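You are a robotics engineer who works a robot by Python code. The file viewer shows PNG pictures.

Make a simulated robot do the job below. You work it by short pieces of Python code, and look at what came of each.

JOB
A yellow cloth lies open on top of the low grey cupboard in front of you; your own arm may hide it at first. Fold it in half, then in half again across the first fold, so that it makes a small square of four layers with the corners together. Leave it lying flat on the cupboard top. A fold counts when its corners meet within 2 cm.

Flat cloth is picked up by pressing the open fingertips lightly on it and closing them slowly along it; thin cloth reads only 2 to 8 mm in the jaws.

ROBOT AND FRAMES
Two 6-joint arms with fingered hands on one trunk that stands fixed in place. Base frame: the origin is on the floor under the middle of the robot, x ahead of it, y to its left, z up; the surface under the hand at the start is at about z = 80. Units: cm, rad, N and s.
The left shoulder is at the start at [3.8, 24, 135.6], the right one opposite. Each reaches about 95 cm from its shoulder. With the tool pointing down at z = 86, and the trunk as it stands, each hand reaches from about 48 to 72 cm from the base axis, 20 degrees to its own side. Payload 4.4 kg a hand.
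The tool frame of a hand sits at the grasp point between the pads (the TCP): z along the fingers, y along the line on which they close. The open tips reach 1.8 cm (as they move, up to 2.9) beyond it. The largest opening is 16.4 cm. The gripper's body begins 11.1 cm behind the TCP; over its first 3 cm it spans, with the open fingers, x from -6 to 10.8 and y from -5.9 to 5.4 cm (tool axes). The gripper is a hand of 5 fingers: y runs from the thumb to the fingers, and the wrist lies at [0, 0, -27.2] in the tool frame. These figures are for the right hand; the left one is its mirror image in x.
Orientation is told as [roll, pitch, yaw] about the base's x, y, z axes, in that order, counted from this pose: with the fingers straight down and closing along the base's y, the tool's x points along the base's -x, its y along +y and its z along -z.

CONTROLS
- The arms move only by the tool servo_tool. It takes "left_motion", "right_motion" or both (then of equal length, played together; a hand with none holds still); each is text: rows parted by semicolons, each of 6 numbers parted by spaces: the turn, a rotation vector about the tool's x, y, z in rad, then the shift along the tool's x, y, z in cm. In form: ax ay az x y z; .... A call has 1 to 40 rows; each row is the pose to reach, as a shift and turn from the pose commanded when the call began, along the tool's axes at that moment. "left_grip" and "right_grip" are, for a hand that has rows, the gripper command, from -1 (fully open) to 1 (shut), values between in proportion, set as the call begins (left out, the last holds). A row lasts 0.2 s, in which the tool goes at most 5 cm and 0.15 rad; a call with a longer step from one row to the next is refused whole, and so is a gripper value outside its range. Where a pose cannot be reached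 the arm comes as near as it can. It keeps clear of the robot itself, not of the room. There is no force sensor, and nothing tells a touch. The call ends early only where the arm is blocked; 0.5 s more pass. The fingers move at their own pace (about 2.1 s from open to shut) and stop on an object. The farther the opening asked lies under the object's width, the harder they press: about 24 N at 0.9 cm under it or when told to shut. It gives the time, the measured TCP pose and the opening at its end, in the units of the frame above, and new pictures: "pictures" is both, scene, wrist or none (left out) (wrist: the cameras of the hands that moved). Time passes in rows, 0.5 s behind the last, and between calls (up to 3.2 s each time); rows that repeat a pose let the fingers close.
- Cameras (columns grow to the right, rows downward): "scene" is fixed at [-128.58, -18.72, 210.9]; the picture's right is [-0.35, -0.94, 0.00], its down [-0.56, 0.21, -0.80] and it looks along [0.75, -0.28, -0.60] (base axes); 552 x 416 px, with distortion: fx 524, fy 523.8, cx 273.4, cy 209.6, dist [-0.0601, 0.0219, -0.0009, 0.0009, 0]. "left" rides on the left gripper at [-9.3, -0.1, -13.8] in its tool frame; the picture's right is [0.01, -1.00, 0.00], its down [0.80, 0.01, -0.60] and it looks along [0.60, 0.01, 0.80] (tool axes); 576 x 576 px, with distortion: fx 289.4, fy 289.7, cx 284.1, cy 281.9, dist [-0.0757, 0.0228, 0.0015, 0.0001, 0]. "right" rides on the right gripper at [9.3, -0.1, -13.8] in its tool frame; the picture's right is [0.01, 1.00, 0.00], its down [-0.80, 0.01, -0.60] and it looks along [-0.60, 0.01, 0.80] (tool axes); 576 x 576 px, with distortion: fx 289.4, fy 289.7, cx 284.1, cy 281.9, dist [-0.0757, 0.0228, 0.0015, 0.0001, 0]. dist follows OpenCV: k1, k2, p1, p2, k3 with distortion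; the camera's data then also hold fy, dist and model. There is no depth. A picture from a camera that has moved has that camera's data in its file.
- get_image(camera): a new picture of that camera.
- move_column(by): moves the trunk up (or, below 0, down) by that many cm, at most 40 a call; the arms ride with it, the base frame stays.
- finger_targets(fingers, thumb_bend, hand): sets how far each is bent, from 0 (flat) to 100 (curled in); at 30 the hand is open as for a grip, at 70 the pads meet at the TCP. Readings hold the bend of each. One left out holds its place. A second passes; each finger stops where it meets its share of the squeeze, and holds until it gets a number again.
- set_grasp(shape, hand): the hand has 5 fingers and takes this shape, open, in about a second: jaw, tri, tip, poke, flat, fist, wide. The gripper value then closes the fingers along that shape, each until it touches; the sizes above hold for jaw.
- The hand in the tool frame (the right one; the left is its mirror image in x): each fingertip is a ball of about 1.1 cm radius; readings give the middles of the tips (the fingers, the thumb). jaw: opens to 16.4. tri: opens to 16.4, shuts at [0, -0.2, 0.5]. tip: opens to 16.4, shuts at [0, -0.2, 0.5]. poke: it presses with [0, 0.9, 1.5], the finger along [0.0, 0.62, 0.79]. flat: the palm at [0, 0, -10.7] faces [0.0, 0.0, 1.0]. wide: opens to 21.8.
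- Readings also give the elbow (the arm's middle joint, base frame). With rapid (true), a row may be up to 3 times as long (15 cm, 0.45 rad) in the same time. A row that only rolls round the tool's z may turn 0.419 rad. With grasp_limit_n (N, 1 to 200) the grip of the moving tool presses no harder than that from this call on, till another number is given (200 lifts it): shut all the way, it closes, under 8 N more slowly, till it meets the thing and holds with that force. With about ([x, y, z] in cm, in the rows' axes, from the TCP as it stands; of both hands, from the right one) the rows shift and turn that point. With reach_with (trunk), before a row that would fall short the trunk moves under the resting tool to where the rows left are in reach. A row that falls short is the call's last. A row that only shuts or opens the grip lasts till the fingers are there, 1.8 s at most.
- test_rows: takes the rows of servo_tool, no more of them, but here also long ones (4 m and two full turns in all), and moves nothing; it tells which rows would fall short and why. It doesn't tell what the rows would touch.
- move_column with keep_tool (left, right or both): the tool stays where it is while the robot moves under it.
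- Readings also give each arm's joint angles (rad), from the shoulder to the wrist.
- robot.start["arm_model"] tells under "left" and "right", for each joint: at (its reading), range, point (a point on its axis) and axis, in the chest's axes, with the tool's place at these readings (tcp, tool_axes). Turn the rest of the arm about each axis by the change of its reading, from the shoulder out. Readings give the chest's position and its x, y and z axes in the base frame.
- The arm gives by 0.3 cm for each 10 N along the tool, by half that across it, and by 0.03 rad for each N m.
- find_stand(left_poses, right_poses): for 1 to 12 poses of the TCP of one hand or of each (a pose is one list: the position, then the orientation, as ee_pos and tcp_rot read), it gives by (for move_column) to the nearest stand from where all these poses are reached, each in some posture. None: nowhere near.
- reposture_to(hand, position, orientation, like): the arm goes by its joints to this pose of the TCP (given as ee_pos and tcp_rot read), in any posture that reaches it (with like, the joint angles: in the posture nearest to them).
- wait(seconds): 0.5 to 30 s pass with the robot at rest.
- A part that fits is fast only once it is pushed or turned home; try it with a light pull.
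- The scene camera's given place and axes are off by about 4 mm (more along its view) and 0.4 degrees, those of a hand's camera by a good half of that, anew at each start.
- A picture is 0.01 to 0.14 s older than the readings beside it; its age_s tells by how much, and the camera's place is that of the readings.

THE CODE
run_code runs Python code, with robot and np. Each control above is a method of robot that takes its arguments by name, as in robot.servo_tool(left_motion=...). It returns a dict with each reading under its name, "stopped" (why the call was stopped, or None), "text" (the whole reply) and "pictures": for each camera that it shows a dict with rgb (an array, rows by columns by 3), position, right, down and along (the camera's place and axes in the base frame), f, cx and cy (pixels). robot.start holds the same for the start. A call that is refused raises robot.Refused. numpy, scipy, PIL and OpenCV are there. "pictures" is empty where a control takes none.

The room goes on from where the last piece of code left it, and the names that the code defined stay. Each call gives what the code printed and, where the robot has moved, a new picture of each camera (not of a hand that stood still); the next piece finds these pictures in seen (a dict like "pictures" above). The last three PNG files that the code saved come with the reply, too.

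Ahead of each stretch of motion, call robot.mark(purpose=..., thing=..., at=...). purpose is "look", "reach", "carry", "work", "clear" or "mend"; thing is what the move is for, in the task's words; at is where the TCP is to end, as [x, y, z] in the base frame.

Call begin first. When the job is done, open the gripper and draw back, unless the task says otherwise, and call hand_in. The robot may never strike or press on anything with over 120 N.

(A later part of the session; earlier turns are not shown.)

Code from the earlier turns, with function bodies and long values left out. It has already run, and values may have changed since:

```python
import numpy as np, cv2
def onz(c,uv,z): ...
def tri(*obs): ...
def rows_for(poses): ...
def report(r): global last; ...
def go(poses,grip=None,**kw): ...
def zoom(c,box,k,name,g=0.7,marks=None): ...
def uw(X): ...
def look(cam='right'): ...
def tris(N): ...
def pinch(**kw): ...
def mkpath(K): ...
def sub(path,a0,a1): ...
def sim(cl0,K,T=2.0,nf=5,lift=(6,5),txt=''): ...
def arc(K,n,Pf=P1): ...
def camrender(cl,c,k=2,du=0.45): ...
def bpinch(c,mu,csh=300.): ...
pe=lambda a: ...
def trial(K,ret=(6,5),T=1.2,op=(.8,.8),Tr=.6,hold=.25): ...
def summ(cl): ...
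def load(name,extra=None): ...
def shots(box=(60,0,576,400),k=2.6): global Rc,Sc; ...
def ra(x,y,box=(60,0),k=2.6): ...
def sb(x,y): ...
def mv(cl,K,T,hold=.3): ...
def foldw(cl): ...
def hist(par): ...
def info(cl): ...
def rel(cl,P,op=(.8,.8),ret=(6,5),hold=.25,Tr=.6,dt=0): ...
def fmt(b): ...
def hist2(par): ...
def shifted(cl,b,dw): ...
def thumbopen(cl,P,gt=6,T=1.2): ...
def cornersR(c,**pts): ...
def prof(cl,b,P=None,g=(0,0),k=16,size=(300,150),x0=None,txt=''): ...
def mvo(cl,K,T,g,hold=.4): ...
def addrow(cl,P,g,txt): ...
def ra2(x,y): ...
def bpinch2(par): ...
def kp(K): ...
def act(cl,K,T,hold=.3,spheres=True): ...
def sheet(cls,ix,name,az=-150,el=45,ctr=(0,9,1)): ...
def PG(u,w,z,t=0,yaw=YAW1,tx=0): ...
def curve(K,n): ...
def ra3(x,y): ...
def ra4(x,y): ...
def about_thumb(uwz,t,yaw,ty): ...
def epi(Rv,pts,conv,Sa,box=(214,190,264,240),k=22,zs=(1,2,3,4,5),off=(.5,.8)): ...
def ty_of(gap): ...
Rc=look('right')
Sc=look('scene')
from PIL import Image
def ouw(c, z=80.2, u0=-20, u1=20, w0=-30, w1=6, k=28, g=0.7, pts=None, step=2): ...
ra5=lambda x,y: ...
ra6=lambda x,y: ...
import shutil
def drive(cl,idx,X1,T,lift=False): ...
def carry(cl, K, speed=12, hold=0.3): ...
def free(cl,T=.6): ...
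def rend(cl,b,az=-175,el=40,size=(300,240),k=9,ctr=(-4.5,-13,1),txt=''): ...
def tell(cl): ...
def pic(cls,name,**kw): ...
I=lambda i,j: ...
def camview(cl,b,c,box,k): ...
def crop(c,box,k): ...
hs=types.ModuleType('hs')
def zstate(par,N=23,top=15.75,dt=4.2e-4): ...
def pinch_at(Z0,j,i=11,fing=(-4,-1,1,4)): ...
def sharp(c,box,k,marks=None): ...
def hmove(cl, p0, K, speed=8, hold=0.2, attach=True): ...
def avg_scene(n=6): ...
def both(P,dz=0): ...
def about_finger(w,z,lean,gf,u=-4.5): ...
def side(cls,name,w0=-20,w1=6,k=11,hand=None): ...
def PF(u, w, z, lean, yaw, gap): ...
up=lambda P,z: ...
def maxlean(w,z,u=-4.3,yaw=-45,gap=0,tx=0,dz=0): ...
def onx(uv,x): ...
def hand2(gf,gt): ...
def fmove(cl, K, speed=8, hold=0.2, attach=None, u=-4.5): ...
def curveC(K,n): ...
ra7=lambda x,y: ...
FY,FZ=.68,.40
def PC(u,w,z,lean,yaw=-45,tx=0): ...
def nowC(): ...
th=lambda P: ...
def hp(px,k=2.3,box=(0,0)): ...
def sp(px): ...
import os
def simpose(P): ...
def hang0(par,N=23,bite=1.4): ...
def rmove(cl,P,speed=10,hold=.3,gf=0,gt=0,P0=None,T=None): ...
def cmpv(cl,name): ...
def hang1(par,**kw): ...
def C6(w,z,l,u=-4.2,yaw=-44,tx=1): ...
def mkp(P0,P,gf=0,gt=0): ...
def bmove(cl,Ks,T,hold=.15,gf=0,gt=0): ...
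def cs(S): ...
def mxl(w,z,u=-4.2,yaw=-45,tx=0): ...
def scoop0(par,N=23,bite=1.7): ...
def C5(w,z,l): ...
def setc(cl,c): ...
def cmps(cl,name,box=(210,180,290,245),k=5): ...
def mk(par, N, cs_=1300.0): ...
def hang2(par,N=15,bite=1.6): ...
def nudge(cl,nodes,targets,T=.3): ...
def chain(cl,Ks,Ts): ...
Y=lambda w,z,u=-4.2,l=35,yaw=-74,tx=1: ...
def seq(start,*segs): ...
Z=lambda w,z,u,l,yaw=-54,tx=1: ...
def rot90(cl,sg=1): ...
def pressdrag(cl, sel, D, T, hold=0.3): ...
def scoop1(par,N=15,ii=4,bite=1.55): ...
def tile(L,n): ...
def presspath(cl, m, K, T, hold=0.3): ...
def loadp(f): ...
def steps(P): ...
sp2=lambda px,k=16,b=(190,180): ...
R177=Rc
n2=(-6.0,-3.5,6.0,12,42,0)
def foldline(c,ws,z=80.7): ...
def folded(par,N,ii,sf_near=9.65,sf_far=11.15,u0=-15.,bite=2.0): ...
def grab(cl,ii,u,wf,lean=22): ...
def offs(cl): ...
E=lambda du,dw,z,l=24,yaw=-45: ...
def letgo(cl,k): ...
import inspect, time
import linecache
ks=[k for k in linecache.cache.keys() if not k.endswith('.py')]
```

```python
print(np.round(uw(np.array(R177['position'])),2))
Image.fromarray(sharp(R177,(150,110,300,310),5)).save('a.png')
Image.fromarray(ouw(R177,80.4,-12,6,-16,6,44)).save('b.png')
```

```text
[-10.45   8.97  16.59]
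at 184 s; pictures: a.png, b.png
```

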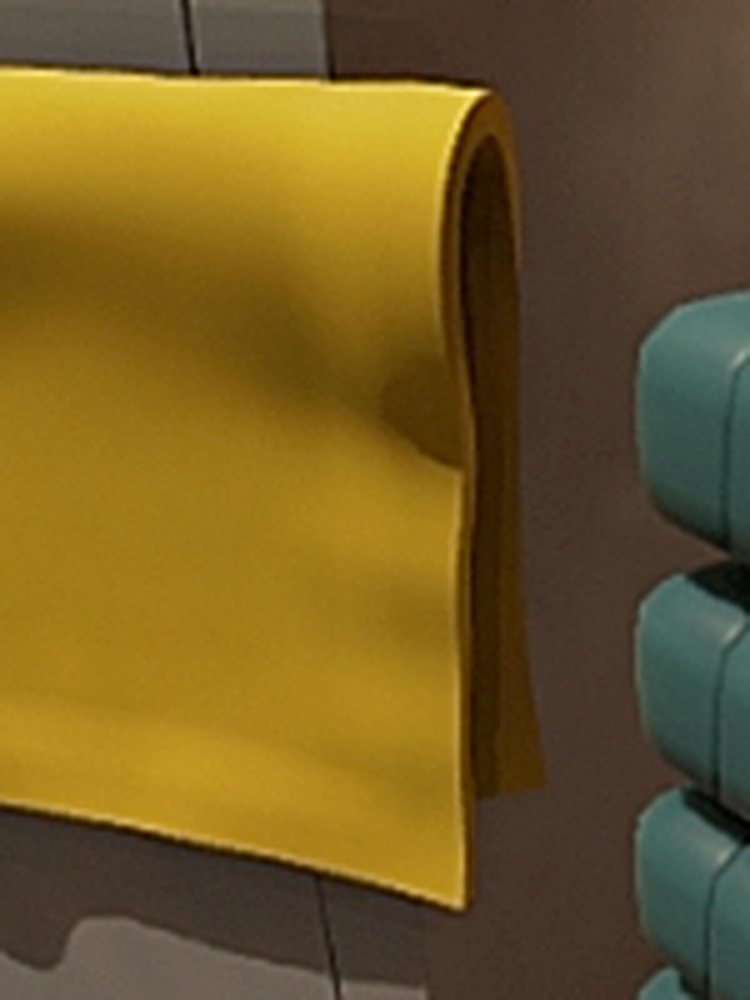

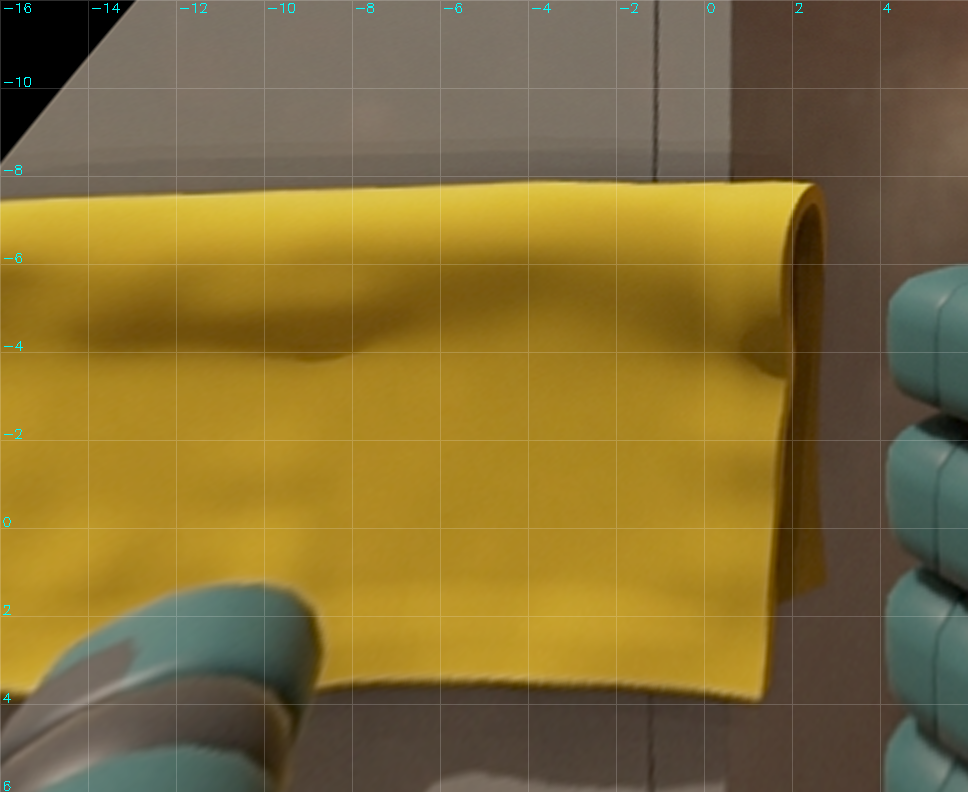

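```python
R190=Rc;S190=Sc
p0=(-1.65,-7.5,1.8,15,51,0);p1=(-4.0,-2.9,1.8,15,127,0)
P1=curveC([n2,(-2.3,-6.9,4.6,14,50,0),p0],7)
P2=curveC([p0,(-2.0,-7.9,1.8,15,71,0),(-2.6,-7.1,1.8,15,91,0),(-3.3,-5.1,1.8,15,111,0),p1],18)
print(steps(P1+P2));t_=robot.test_rows(right_motion=rows_for(P1+P2));print(t_['text'])
```

```text
(np.float64(1.35), 0.104)
every row is in reach
right fingertips at the last pose, as now bent (base frame): [[44.9, -61.6, 81.7], [43.2, -59.2, 81.7], [41.5, -57.0, 81.6], [39.7, -54.7, 81.6], [51.6, -51.1, 86.1]]
at 184 s; pictures: scene
```

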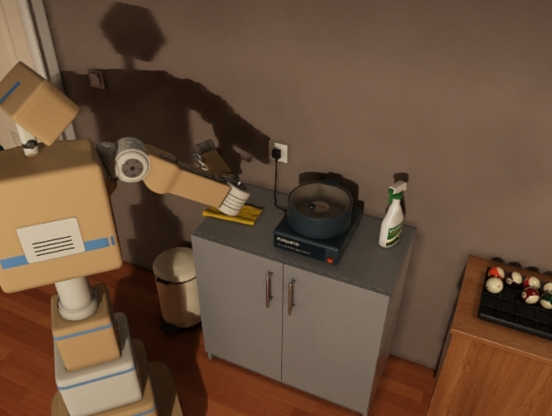

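```python
robot.mark(purpose='mend',thing='yellow cloth',at=np.round(P2[-1][0],1).tolist())
r=go(P1+P2)
shots((0,0,576,450),2.2)
Image.fromarray(ouw(Rc,80.5,-18,8,-16,6,38)).save('c.png')
Image.fromarray(sharp(Sc,(185,175,265,245),14)).save('b.png')
```

```text
t 189.0 stopped None pos [ 42.76 -57.88  82.36] err [-0.04 -0.16 -0.  ] rot err [ 0.01  0.35 -0.24] gap 11.63 bend [72.0, 0.0]
 tips [[4.35, 0.64, 0.33], [1.43, 0.55, 0.33], [-1.38, 0.59, 0.31], [-4.31, 0.62, 0.31], [-0.05, -11.76, -0.96]] q [0.005, 0.969, 0.0, 1.347, -1.965, 1.262, -0.876]
 tips world [[44.96, -61.67, 81.91], [43.27, -59.29, 81.91], [41.54, -57.08, 81.9], [39.75, -54.76, 81.87], [51.57, -51.11, 86.33]]
at 189 s; pictures: scene, right, a.png, c.png, b.png
```

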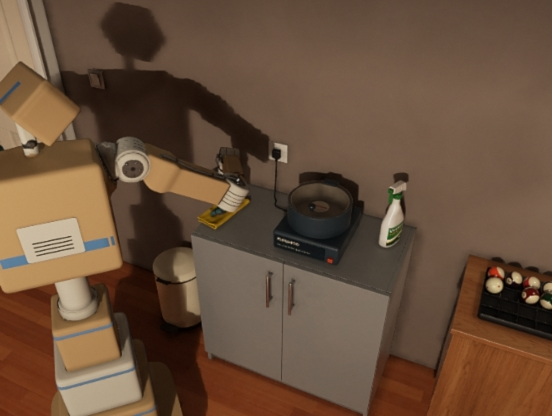

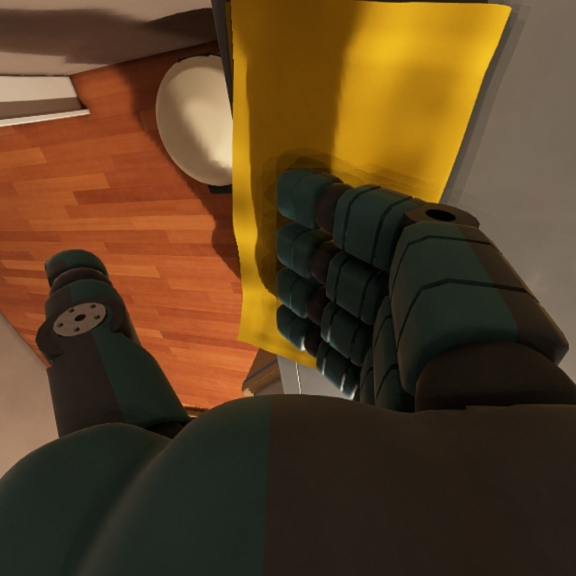

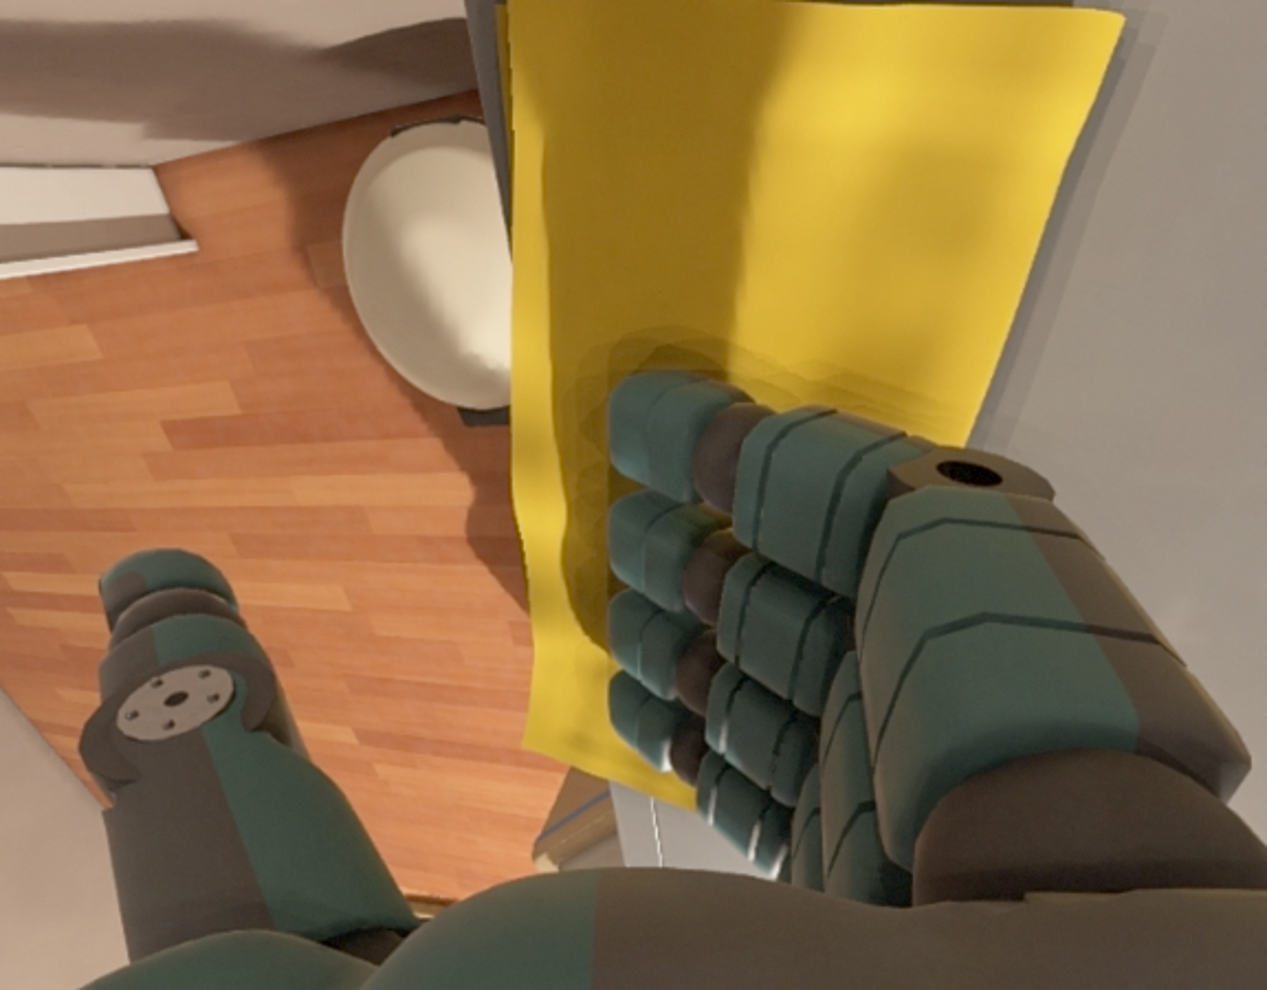

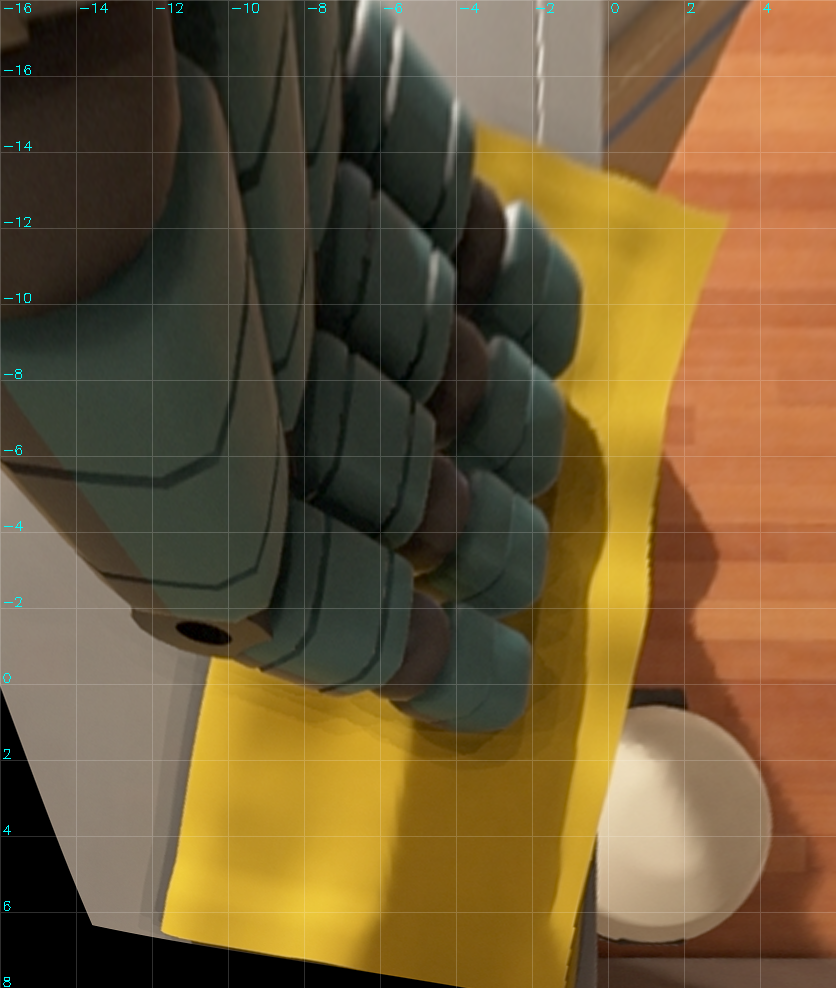

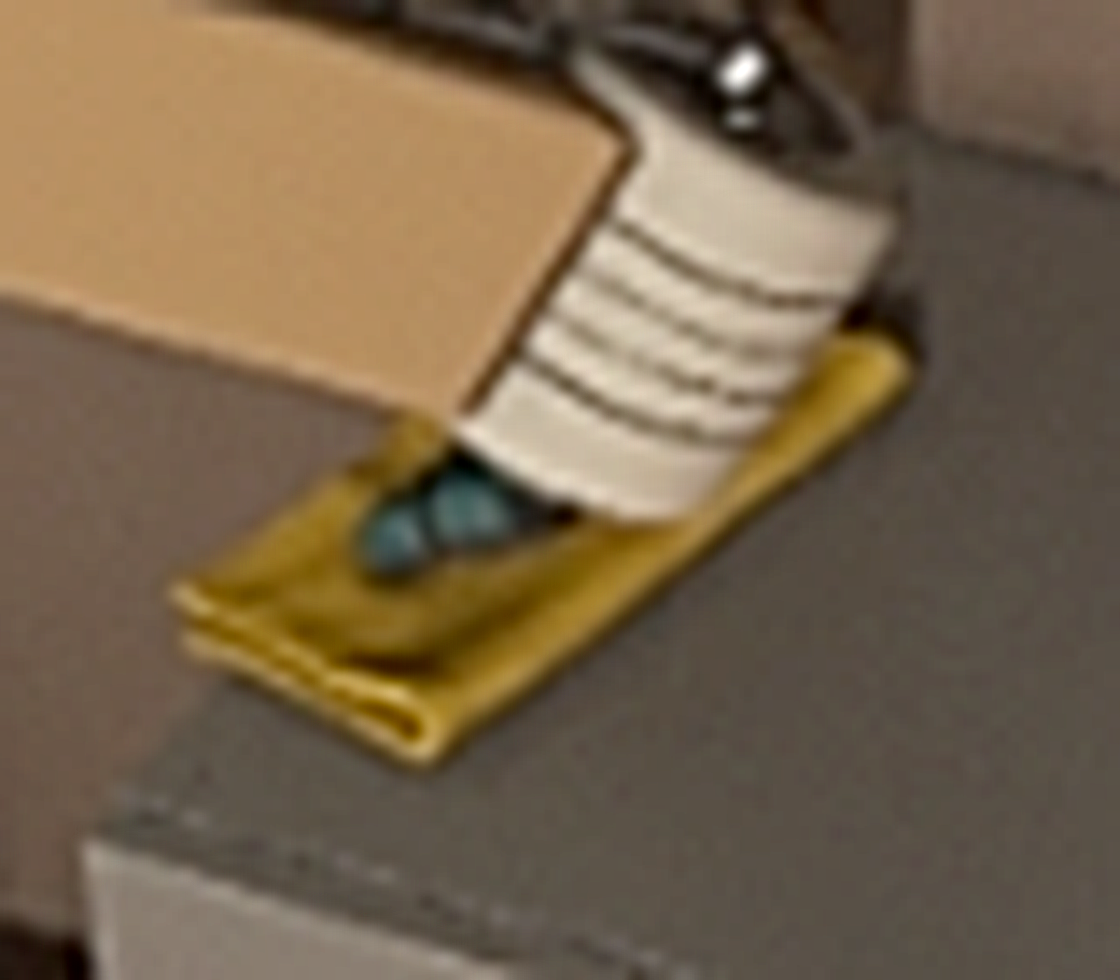

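```python
R191=Rc;S191=Sc
sp3=lambda px:sp2(px,14,(185,175))
print('cam',np.round(uw(np.array(Rc['position'])),2))
for b in [(168,596),(172,590),(165,600)]:
    X,e=tri((Rc,hp((523,745),2.2)),(Sc,sp3(b)));print('D',np.round(uw(X),2),e)
print('D on z',[np.round(uw(onz(Rc,hp((523,745),2.2),80+z)),2).tolist() for z in (0,.4,.8,1.2)])
print('D sc on z',[np.round(uw(onz(Sc,sp3((168,596)),80+z)),2).tolist() for z in (0,.4,.8,1.2)])
print('A sc on z',[np.round(uw(onz(Sc,sp3((180,645)),80+z)),2).tolist() for z in (-.3,0,.2,.5)])
print('cupboard corner',np.round(uw(onz(Sc,sp3((85,845)),80)),2),'edge',np.round(uw(onz(Sc,sp3((215,685)),80)),2))
print('edge hand',[np.round(uw(onz(Rc,hp(p,2.2),80)),2).tolist() for p in [(611,790),(624,860),(466,10),(505,220)]])
Image.fromarray(sharp(Sc,(190,205,225,235),30,marks=[((-14,1,.2),'A?'),((-12.6,2.8,.5),'D?'),((-20,.2,0),'c')])).save('b.png')
Image.fromarray(sharp(Rc,(205,0,265,110),9)).save('a.png')
```

```text
cam [ 4.87 -7.23 15.64]
D [-11.87   2.99   0.79] [0.09, 0.09]
D [-11.73   2.91   0.93] [0.1, 0.1]
D [-11.97   3.04   0.7 ] [0.08, 0.08]
D on z [[-12.7, 3.42, 0.0], [-12.25, 3.15, 0.4], [-11.8, 2.88, 0.8], [-11.35, 2.6, 1.2]]
D sc on z [[-10.96, 3.7, 0.0], [-11.39, 3.4, 0.4], [-11.82, 3.09, 0.8], [-12.26, 2.79, 1.2]]
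A sc on z [[-12.5, 2.39, -0.3], [-12.82, 2.16, 0.0], [-13.04, 2.01, 0.2], [-13.36, 1.79, 0.5]]
cupboard corner [-21.81  -0.17   0.  ] edge [-14.02   0.26   0.  ]
edge hand [[-14.72, 0.05, 0.0], [-19.39, 0.1, 0.0], [8.57, -0.1, 0.0], [4.79, -0.09, 0.0]]
at 189 s; pictures: b.png, a.png
```

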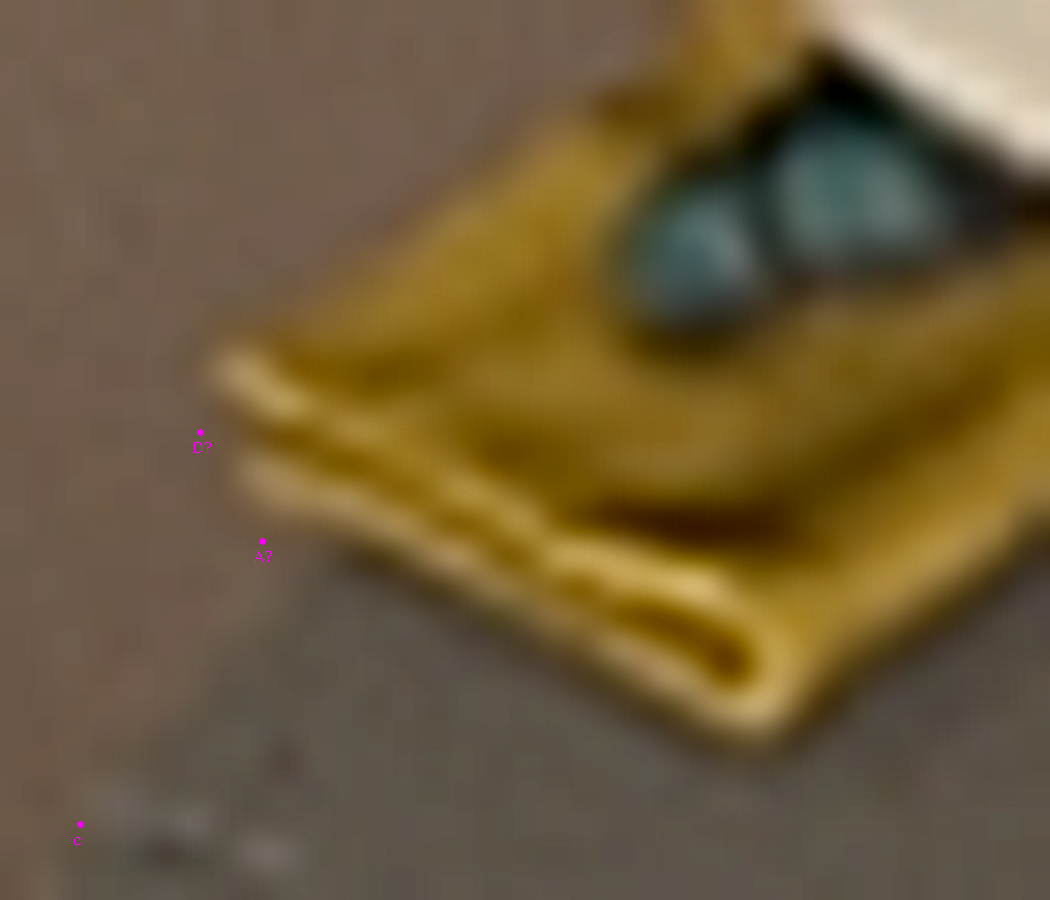

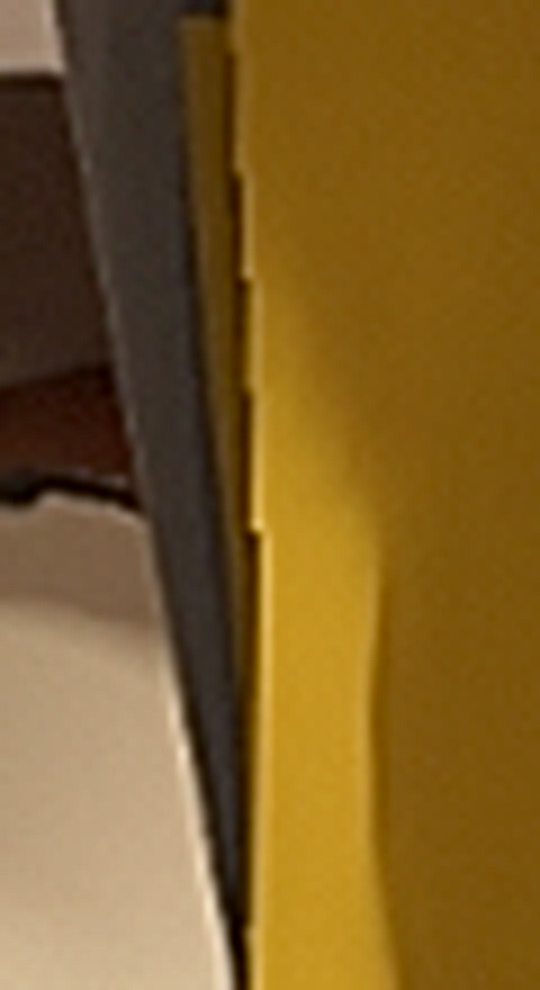

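```python
q0=(-9.3,6.4,2.8,14,-45,0)
P=curveC([p1,(-4.1,-2.8,4.2,15,124,0),(-5.2,-1.5,6.3,13,85,0),(-7.2,2.0,6.6,12,20,0),(-8.9,5.7,5.0,13,-32,0),q0],32)
print(steps(P));print(robot.test_rows(right_motion=rows_for(P))['text'])
print([np.round(uw(p+R@np.array([0,FY,FZ])),1).tolist() for p,R in P[:8]])
```

```text
(np.float64(0.68), 0.142)
every row is in reach
right fingertips at the last pose, as now bent (base frame): [[42.0, -44.8, 82.6], [44.1, -46.9, 82.6], [46.1, -48.8, 82.6], [48.1, -50.9, 82.6], [36.8, -56.1, 86.9]]
[[-4.0, -2.9, 2.4], [-4.0, -2.9, 3.1], [-4.1, -2.8, 3.7], [-4.1, -2.8, 4.3], [-4.2, -2.7, 4.7], [-4.3, -2.6, 5.1], [-4.5, -2.4, 5.5], [-4.7, -2.1, 5.8]]
at 189 s; pictures: scene
```

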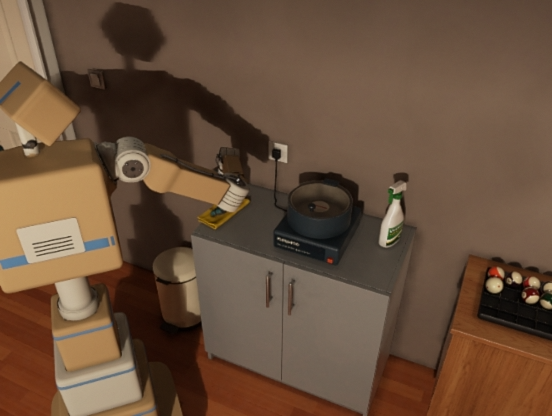

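```python
robot.mark(purpose='reach',thing='yellow cloth',at=np.round(P[-1][0],1).tolist())
r=go(P)
shots((0,0,450,420),2.6)
Image.fromarray(ouw(Rc,80.4,-18,10,-14,6,38)).save('c.png')
Image.fromarray(sharp(Sc,(185,175,265,245),14)).save('b.png')
```

```text
t 195.9 stopped None pos [ 44.69 -48.21  83.12] err [-0.09 -0.08 -0.23] rot err [-0.02 -0.41  0.02] gap 11.68 bend [72.0, 0.0]
 tips [[4.35, 0.64, 0.33], [1.43, 0.55, 0.33], [-1.38, 0.59, 0.31], [-4.31, 0.62, 0.31], [-0.05, -11.76, -0.96]] q [0.302, 0.555, 0.0, 1.431, -2.777, 1.897, 2.327]
 tips world [[41.99, -44.76, 82.61], [44.0, -46.88, 82.66], [46.02, -48.83, 82.69], [48.12, -50.88, 82.7], [36.81, -56.14, 86.89]]
at 196 s; pictures: scene, right, a.png, c.png, b.png
```

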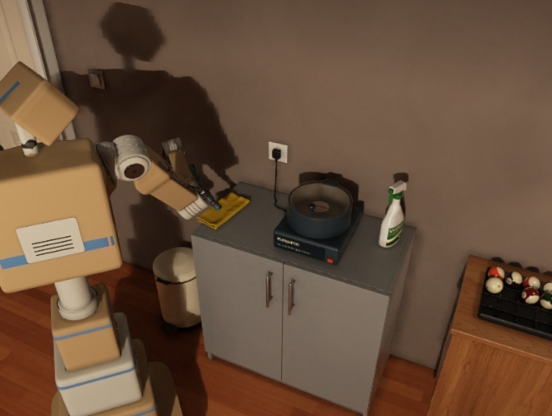

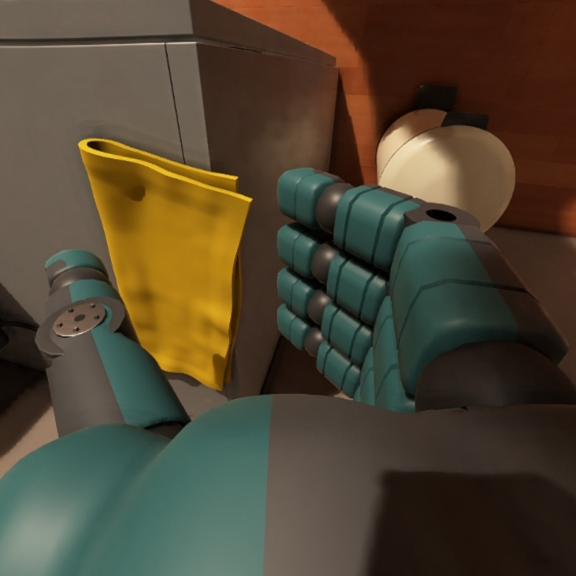

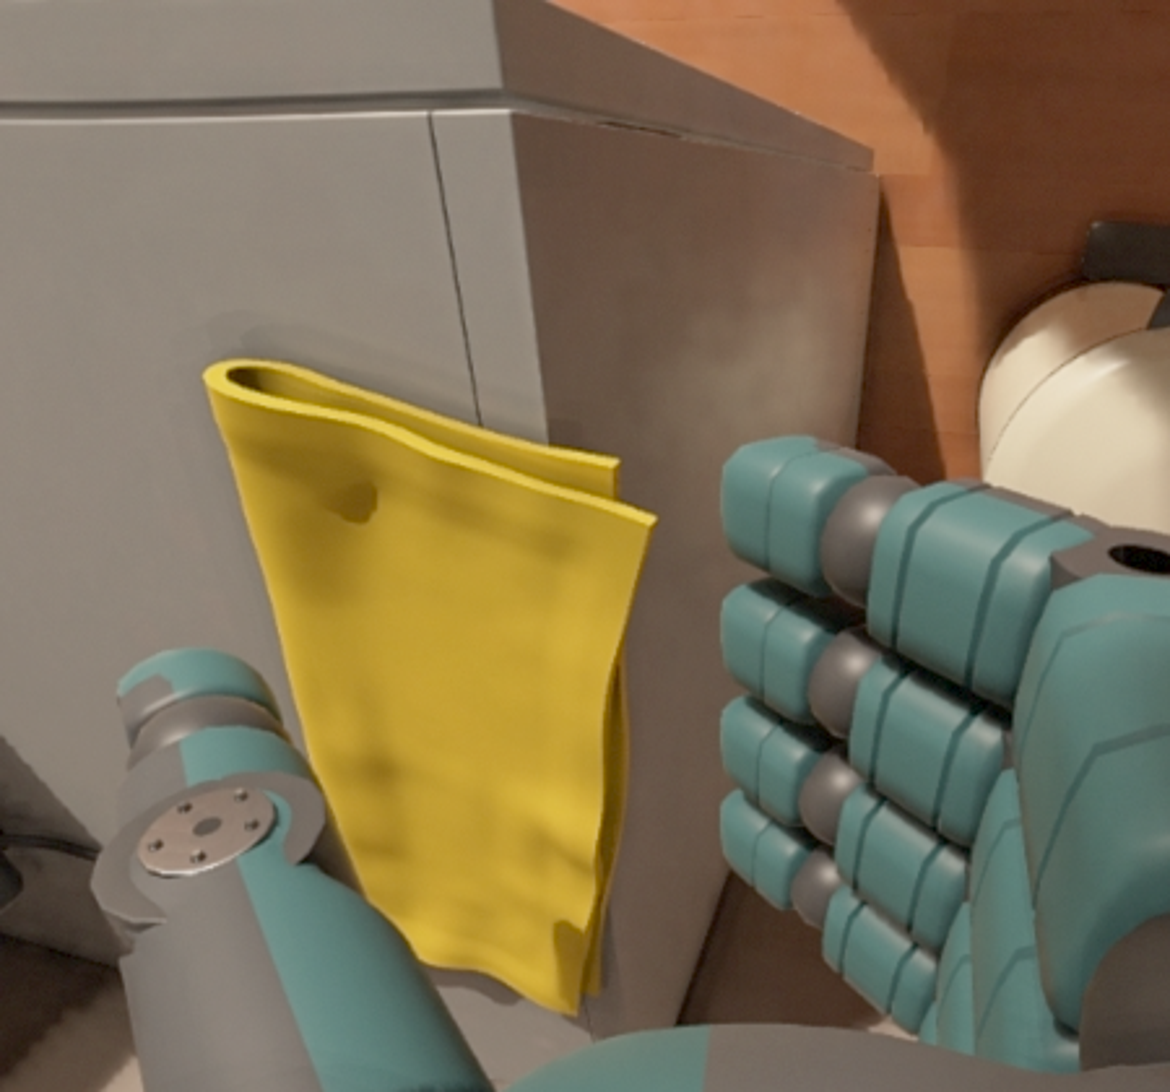

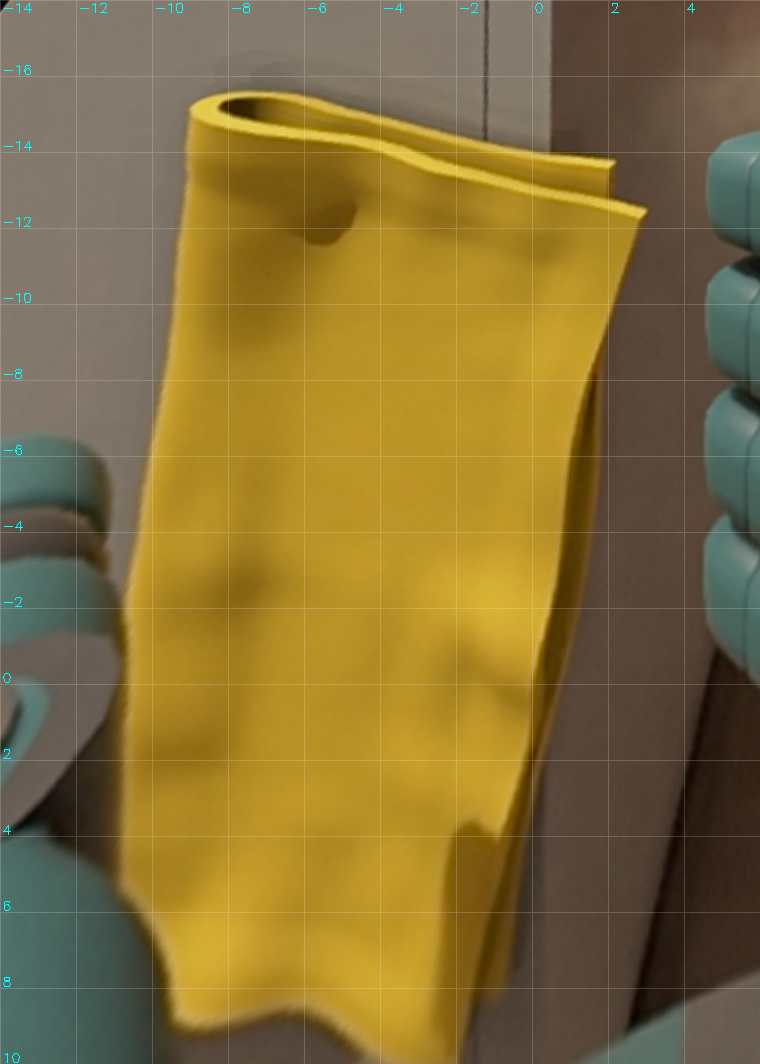

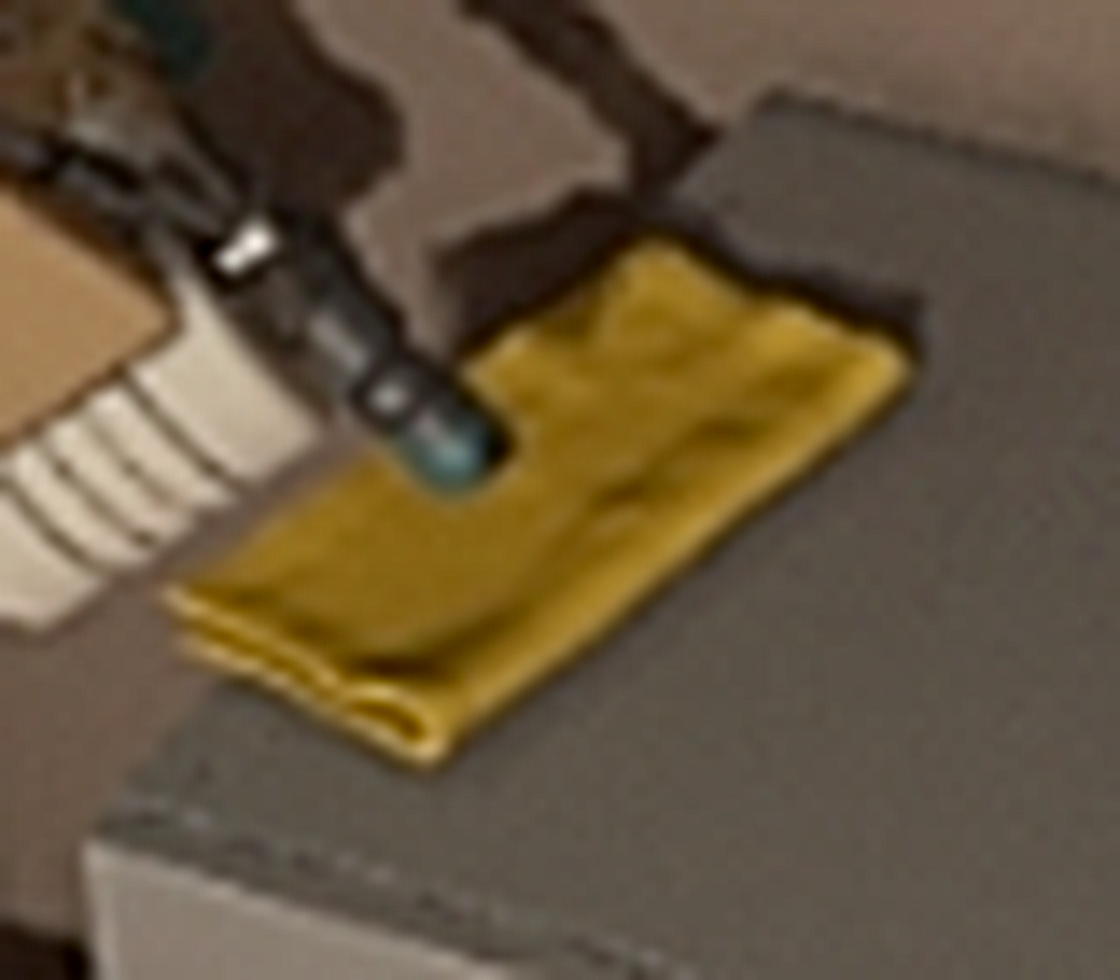

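```python
R192=Rc;S192=Sc
print('cam',np.round(uw(np.array(Rc['position'])),2))
Image.fromarray(sharp(Rc,(200,160,265,220),16)).save('a.png')
Image.fromarray(sharp(Rc,(160,330,245,400),12)).save('b.png')
Image.fromarray(sharp(R191,(225,310,300,365),14)).save('c.png')
```

```text
cam [-19.07   8.95  16.47]
at 196 s; pictures: a.png, b.png, c.png
```

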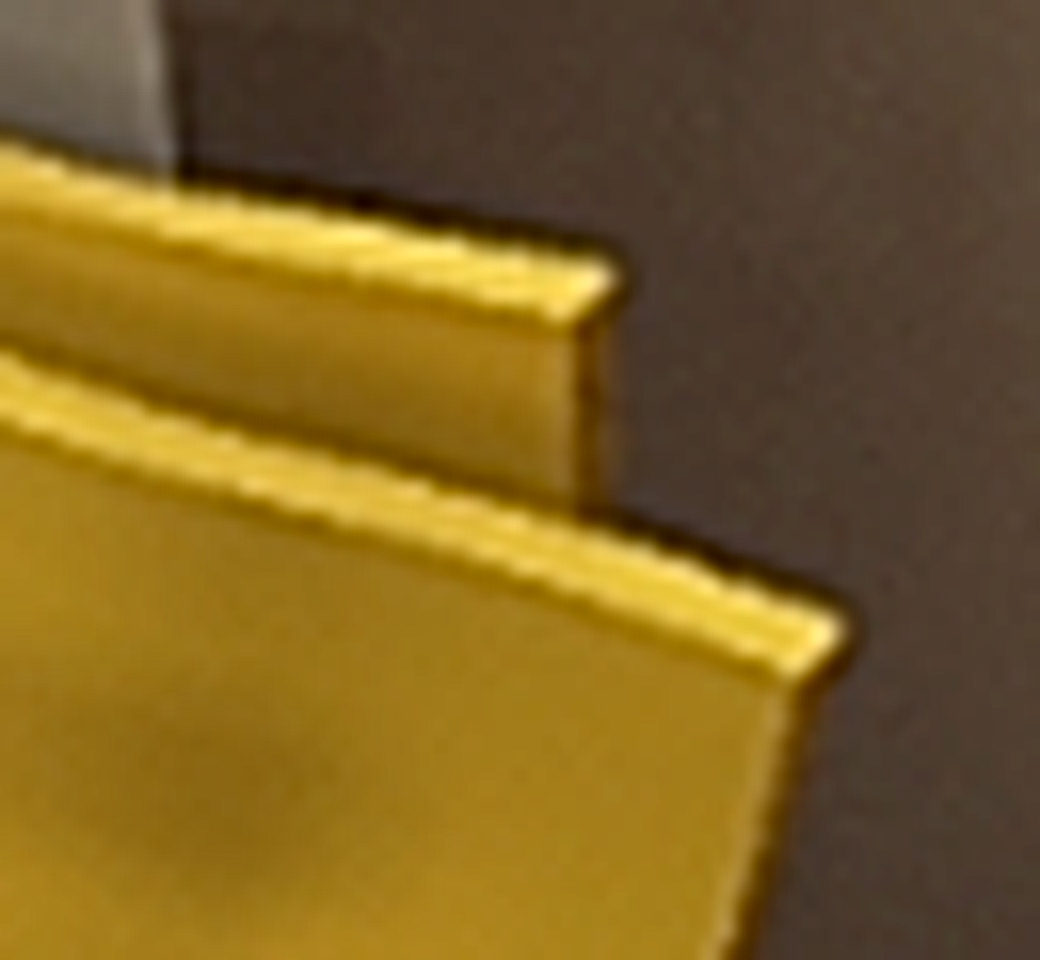

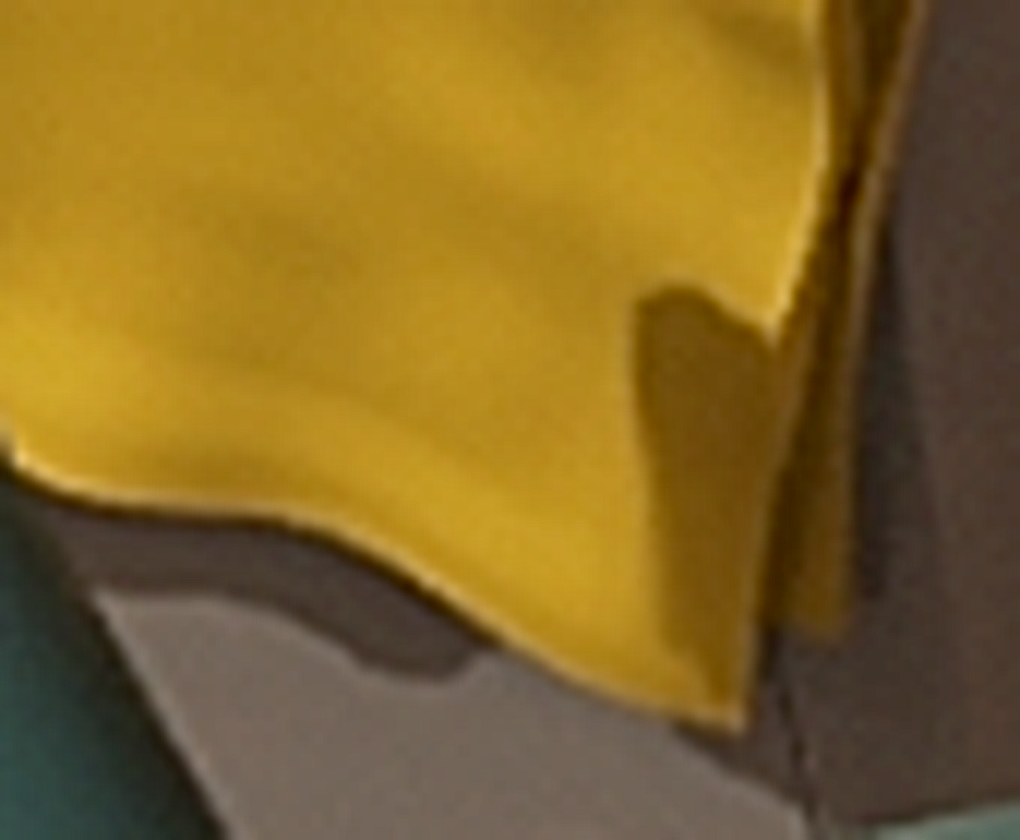

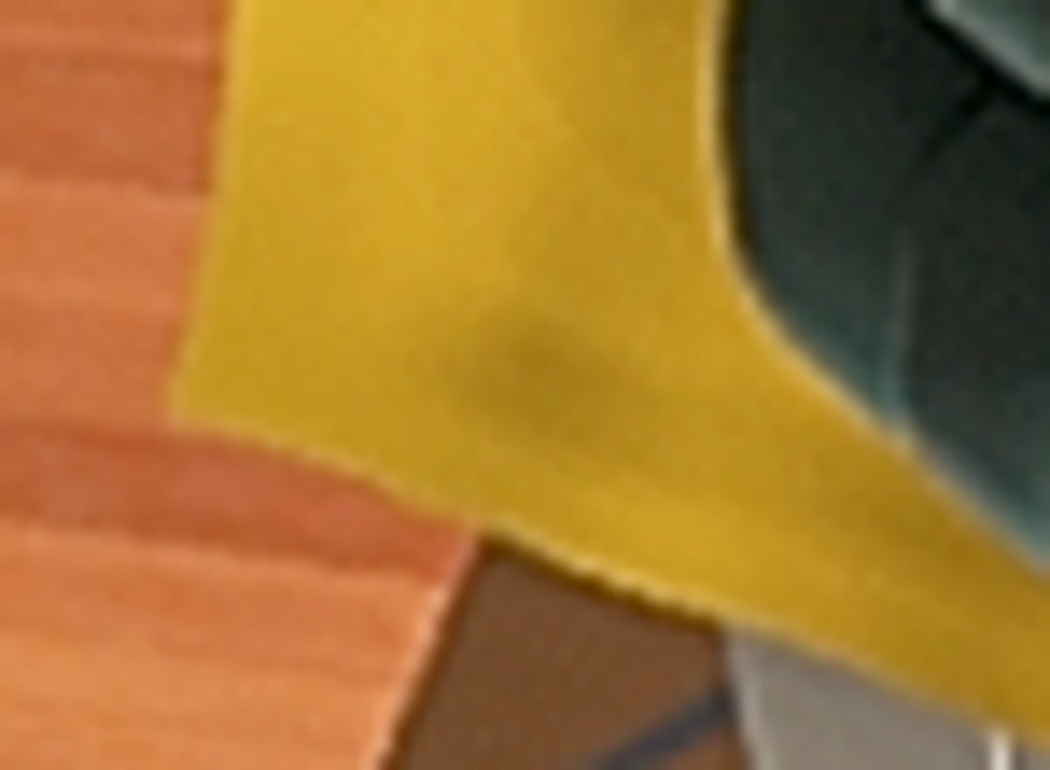

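```python
Dtop=hp((800,688),16,(200,160));Dbot=hp((858,625),16,(200,160));Atop=hp((572,326),16,(200,160));Abot=hp((628,270),16,(200,160))
Dold=hp((165,415),14,(225,310))
X,e=tri((R192,Dtop),(R191,Dold));print('Dtop 2 hand',np.round(uw(X),2),e)
X,e=tri((R192,Dtop),(S192,sp3((163,592))));print('Dtop scene',np.round(uw(X),2),e)
X,e=tri((R192,Atop),(S192,sp3((176,640))));print('Atop scene',np.round(uw(X),2),e)
for nm,p in (('Dtop',Dtop),('Dbot',Dbot),('Atop',Atop),('Abot',Abot)):
    print(nm,[np.round(uw(onz(R192,p,80+z)),2).tolist() for z in (-.3,0,.3,.6,.9)])
Cp=hp((738,728),12,(160,330));Bp=hp((835,640),12,(160,330))
X,e=tri((R192,Cp),(S192,sp3((648,238))));print('C',np.round(uw(X),2),e)
X,e=tri((R192,Bp),(R191,hp((182,20),9,(205,0))));print('B',np.round(uw(X),2),e)
print('C',[np.round(uw(onz(R192,Cp,80+z)),2).tolist() for z in (.6,.9,1.2,1.5)])
print('Cedge191',[np.round(uw(onz(R191,hp((230,0),9,(205,0)),80+z)),2).tolist() for z in (.6,.9,1.2,1.5)])
print('B',[np.round(uw(onz(R192,Bp,80+z)),2).tolist() for z in (0,.3)])
# table edge seen from both sides, to know the camera's bias
print('edge',[np.round(uw(onz(R192,hp(p,2.6),80)),2).tolist() for p in [(511,112),(549,440),(430,112),(480,422),(20,122)]])
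```

```text
Dtop 2 hand [-12.23   3.03   0.61] [0.12, 0.12]
Dtop scene [-12.37   3.04   1.19] [0.17, 0.17]
Atop scene [-13.45   1.99   0.56] [0.15, 0.15]
Dtop [[-11.9, 2.58, -0.3], [-12.03, 2.69, 0.0], [-12.16, 2.81, 0.3], [-12.29, 2.92, 0.6], [-12.41, 3.03, 0.9]]
Dbot [[-12.19, 2.84, -0.3], [-12.31, 2.95, 0.0], [-12.44, 3.06, 0.3], [-12.56, 3.17, 0.6], [-12.68, 3.28, 0.9]]
Atop [[-13.3, 1.72, -0.3], [-13.4, 1.85, 0.0], [-13.51, 1.98, 0.3], [-13.61, 2.11, 0.6], [-13.71, 2.24, 0.9]]
Abot [[-13.54, 1.98, -0.3], [-13.64, 2.1, 0.0], [-13.74, 2.22, 0.3], [-13.83, 2.35, 0.6], [-13.93, 2.47, 0.9]]
C [ 9.11 -1.53  1.3 ] [0.26, 0.26]
B [ 8.45 -0.89  0.32] [0.01, 0.01]
C [[9.86, -1.92, 0.6], [9.31, -1.71, 0.9], [8.76, -1.5, 1.2], [8.22, -1.3, 1.5]]
Cedge191 [[8.42, -1.25, 0.6], [8.34, -1.37, 0.9], [8.27, -1.49, 1.2], [8.2, -1.61, 1.5]]
B [[8.99, -1.09, 0.0], [8.48, -0.91, 0.3]]
edge [[-20.22, 0.35, 0.0], [-13.97, 0.29, 0.0], [-20.26, -1.39, 0.0], [-14.29, -1.47, 0.0], [-20.3, -11.86, 0.0]]
at 196 s; pictures: none, as the robot has not moved
```

```python
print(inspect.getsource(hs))
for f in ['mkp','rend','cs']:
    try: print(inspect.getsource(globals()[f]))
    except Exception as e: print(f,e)
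import re
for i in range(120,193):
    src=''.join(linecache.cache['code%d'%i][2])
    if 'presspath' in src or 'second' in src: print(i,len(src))
import os,shutil
print(os.cpu_count(),shutil.which('gcc'),shutil.which('cc'))
```

```text
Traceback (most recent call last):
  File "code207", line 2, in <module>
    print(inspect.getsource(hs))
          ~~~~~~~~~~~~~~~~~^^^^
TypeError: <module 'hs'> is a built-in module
at 196 s; pictures: none, as the robot has not moved
```

```python
import re,os,shutil
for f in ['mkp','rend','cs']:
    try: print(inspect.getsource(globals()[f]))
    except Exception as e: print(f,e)
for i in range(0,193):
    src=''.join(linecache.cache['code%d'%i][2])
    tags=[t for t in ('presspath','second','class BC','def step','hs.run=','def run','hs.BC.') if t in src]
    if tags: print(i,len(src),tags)
print(os.cpu_count(),[x for x in dir(hs) if not x.startswith('__')])
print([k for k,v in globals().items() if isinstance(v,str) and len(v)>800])
```

```text
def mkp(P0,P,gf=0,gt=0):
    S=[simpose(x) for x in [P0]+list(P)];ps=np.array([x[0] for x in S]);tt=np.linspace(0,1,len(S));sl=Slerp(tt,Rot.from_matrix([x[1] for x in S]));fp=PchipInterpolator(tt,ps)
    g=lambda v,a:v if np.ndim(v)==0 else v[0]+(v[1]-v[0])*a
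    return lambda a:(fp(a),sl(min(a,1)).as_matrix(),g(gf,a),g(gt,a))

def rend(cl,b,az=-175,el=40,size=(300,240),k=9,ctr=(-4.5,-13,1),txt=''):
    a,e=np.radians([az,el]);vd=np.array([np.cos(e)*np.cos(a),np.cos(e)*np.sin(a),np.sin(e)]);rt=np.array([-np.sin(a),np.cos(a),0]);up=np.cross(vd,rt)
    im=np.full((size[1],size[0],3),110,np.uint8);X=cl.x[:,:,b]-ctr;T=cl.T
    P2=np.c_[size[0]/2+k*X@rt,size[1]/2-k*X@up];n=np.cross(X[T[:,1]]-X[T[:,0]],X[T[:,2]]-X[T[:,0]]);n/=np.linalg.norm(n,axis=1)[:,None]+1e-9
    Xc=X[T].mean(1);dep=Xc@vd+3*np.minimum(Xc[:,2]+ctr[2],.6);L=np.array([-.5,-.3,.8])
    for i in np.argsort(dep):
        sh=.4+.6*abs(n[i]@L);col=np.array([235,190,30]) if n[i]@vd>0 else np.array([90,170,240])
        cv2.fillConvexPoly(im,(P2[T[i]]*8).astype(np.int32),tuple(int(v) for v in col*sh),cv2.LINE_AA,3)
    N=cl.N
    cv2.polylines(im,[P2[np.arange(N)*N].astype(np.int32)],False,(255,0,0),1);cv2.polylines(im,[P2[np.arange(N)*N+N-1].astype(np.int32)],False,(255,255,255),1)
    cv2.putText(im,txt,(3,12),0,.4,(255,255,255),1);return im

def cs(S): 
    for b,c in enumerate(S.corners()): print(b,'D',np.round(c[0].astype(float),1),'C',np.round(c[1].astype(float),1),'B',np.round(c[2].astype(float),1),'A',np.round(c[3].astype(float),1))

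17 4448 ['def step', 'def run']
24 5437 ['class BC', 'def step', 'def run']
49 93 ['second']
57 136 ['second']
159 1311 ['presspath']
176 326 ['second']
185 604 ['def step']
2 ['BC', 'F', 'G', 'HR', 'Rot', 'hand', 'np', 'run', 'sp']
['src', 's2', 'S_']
at 196 s; pictures: none, as the robot has not moved
```

```python
import csim
print(csim.hand(0,0)[0].round(1).tolist()[:40]); print(csim.hand(0,0)[1]); print([ (g,csim.hand(0,g)[0].round(1)[np.argmin(csim.hand(0,g)[0][:,1]-3*csim.hand(0,g)[0][:,2])].tolist()) for g in (0,1.8,5,8,11)])
t0=time.time()
parS=[[1.3,.4,0,1.2,.15,1300],[1.6,.4,0,1.2,.2,1300],[1.6,.25,0,.8,.2,1300],[1.9,.4,0,1.2,.15,1300]]
F2,_,_=folded(parS,15,2,sf_near=10.3,sf_far=11.1);offs(F2)
def toedge(cl,wend=2.6):
    cl=cl.take(range(cl.B));x=cl.x.copy();cl.x[:,0]=x[:,1];cl.x[:,1]=-x[:,0]
    for b in range(cl.B):
        c=cl.corners()[b];cl.x[:,0,b]-=c[3,0];cl.x[:,1,b]+=wend-c[3,1]
    cl.v*=0;cl.kp=None if cl.kp is None else cl.kp;cl.nr=None;cl.edge=.2
    return free(cl,.3)
E2=toedge(F2);cs(E2);print(time.time()-t0,E2.x[:,2].max(0),E2.x[:,0].min(0))
pic([E2],'a.png',az=110,el=30,ctr=(-5,-8,1),size=(280,200),k=10)
```

```text
[[4.3, 1.2, 0.6], [4.3, 1.9, -0.2], [4.3, 2.6, -1.1], [4.3, 3.6, -2.2], [4.3, 4.8, -3.6], [4.3, 6.0, -5.0], [1.4, 1.2, 0.6], [1.4, 1.9, -0.2], [1.4, 2.6, -1.1], [1.4, 3.6, -2.2], [1.4, 4.8, -3.6], [1.4, 6.0, -5.0], [-1.4, 1.2, 0.6], [-1.4, 1.9, -0.2], [-1.4, 2.6, -1.1], [-1.4, 3.6, -2.2], [-1.4, 4.8, -3.6], [-1.4, 6.0, -5.0], [-4.3, 1.2, 0.6], [-4.3, 1.9, -0.2], [-4.3, 2.6, -1.1], [-4.3, 3.6, -2.2], [-4.3, 4.8, -3.6], [-4.3, 6.0, -5.0], [0.0, -1.4, 0.3], [0.0, -2.2, -0.5], [0.0, -2.9, -1.3], [0.0, -3.8, -2.4], [0.0, -5.0, -3.7], [0.0, -6.2, -5.0]]
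[1.15 1.19 1.24 1.3  1.38 1.45 1.15 1.19 1.24 1.3  1.38 1.45 1.15 1.19
 1.24 1.3  1.38 1.45 1.15 1.19 1.24 1.3  1.38 1.45 1.4  1.4  1.4  1.4
 1.4  1.4 ]
[(0, [0.0, -1.4, 0.3]), (1.8, [0.0, -3.2, 0.3]), (5, [0.0, -6.4, 0.3]), (8, [0.0, -9.4, 0.3]), (11, [0.0, -12.4, 0.3])]
0 D-A [ 0.7  0.7 -0. ] C-B [ 0.7 -0.5  0.2] zmax 1.4
1 D-A [0.7 0.8 0.1] C-B [ 0.7 -0.5  0.3] zmax 1.4
2 D-A [0.6 0.7 0.1] C-B [ 0.7 -0.5  0.3] zmax 1.4
3 D-A [0.7 0.9 0.2] C-B [ 0.7 -0.5  0.3] zmax 1.7
0 D [ 0.5  0.8 -1.6] C [  0.7 -19.8   0.3] B [  1.1 -19.1  -0. ] A [-0.   0.7 -2.9]
1 D [ 0.7  1.1 -1.4] C [  0.6 -19.8   0.3] B [  1.  -19.1  -0. ] A [-0.1  0.6 -2.9]
2 D [ 0.5  1.2 -1.5] C [  0.5 -19.7   0.3] B [  1.  -19.1  -0. ] A [-0.   0.7 -2.9]
3 D [ 0.9  1.7 -0.6] C [  0.5 -19.8   0.3] B [  1.  -19.1  -0. ] A [-0.1  0.9 -2.8]
2.6513326168060303 [1.29 1.26 1.02 1.68] [-10.09 -10.15 -10.25  -9.96]
at 196 s; pictures: a.png
```

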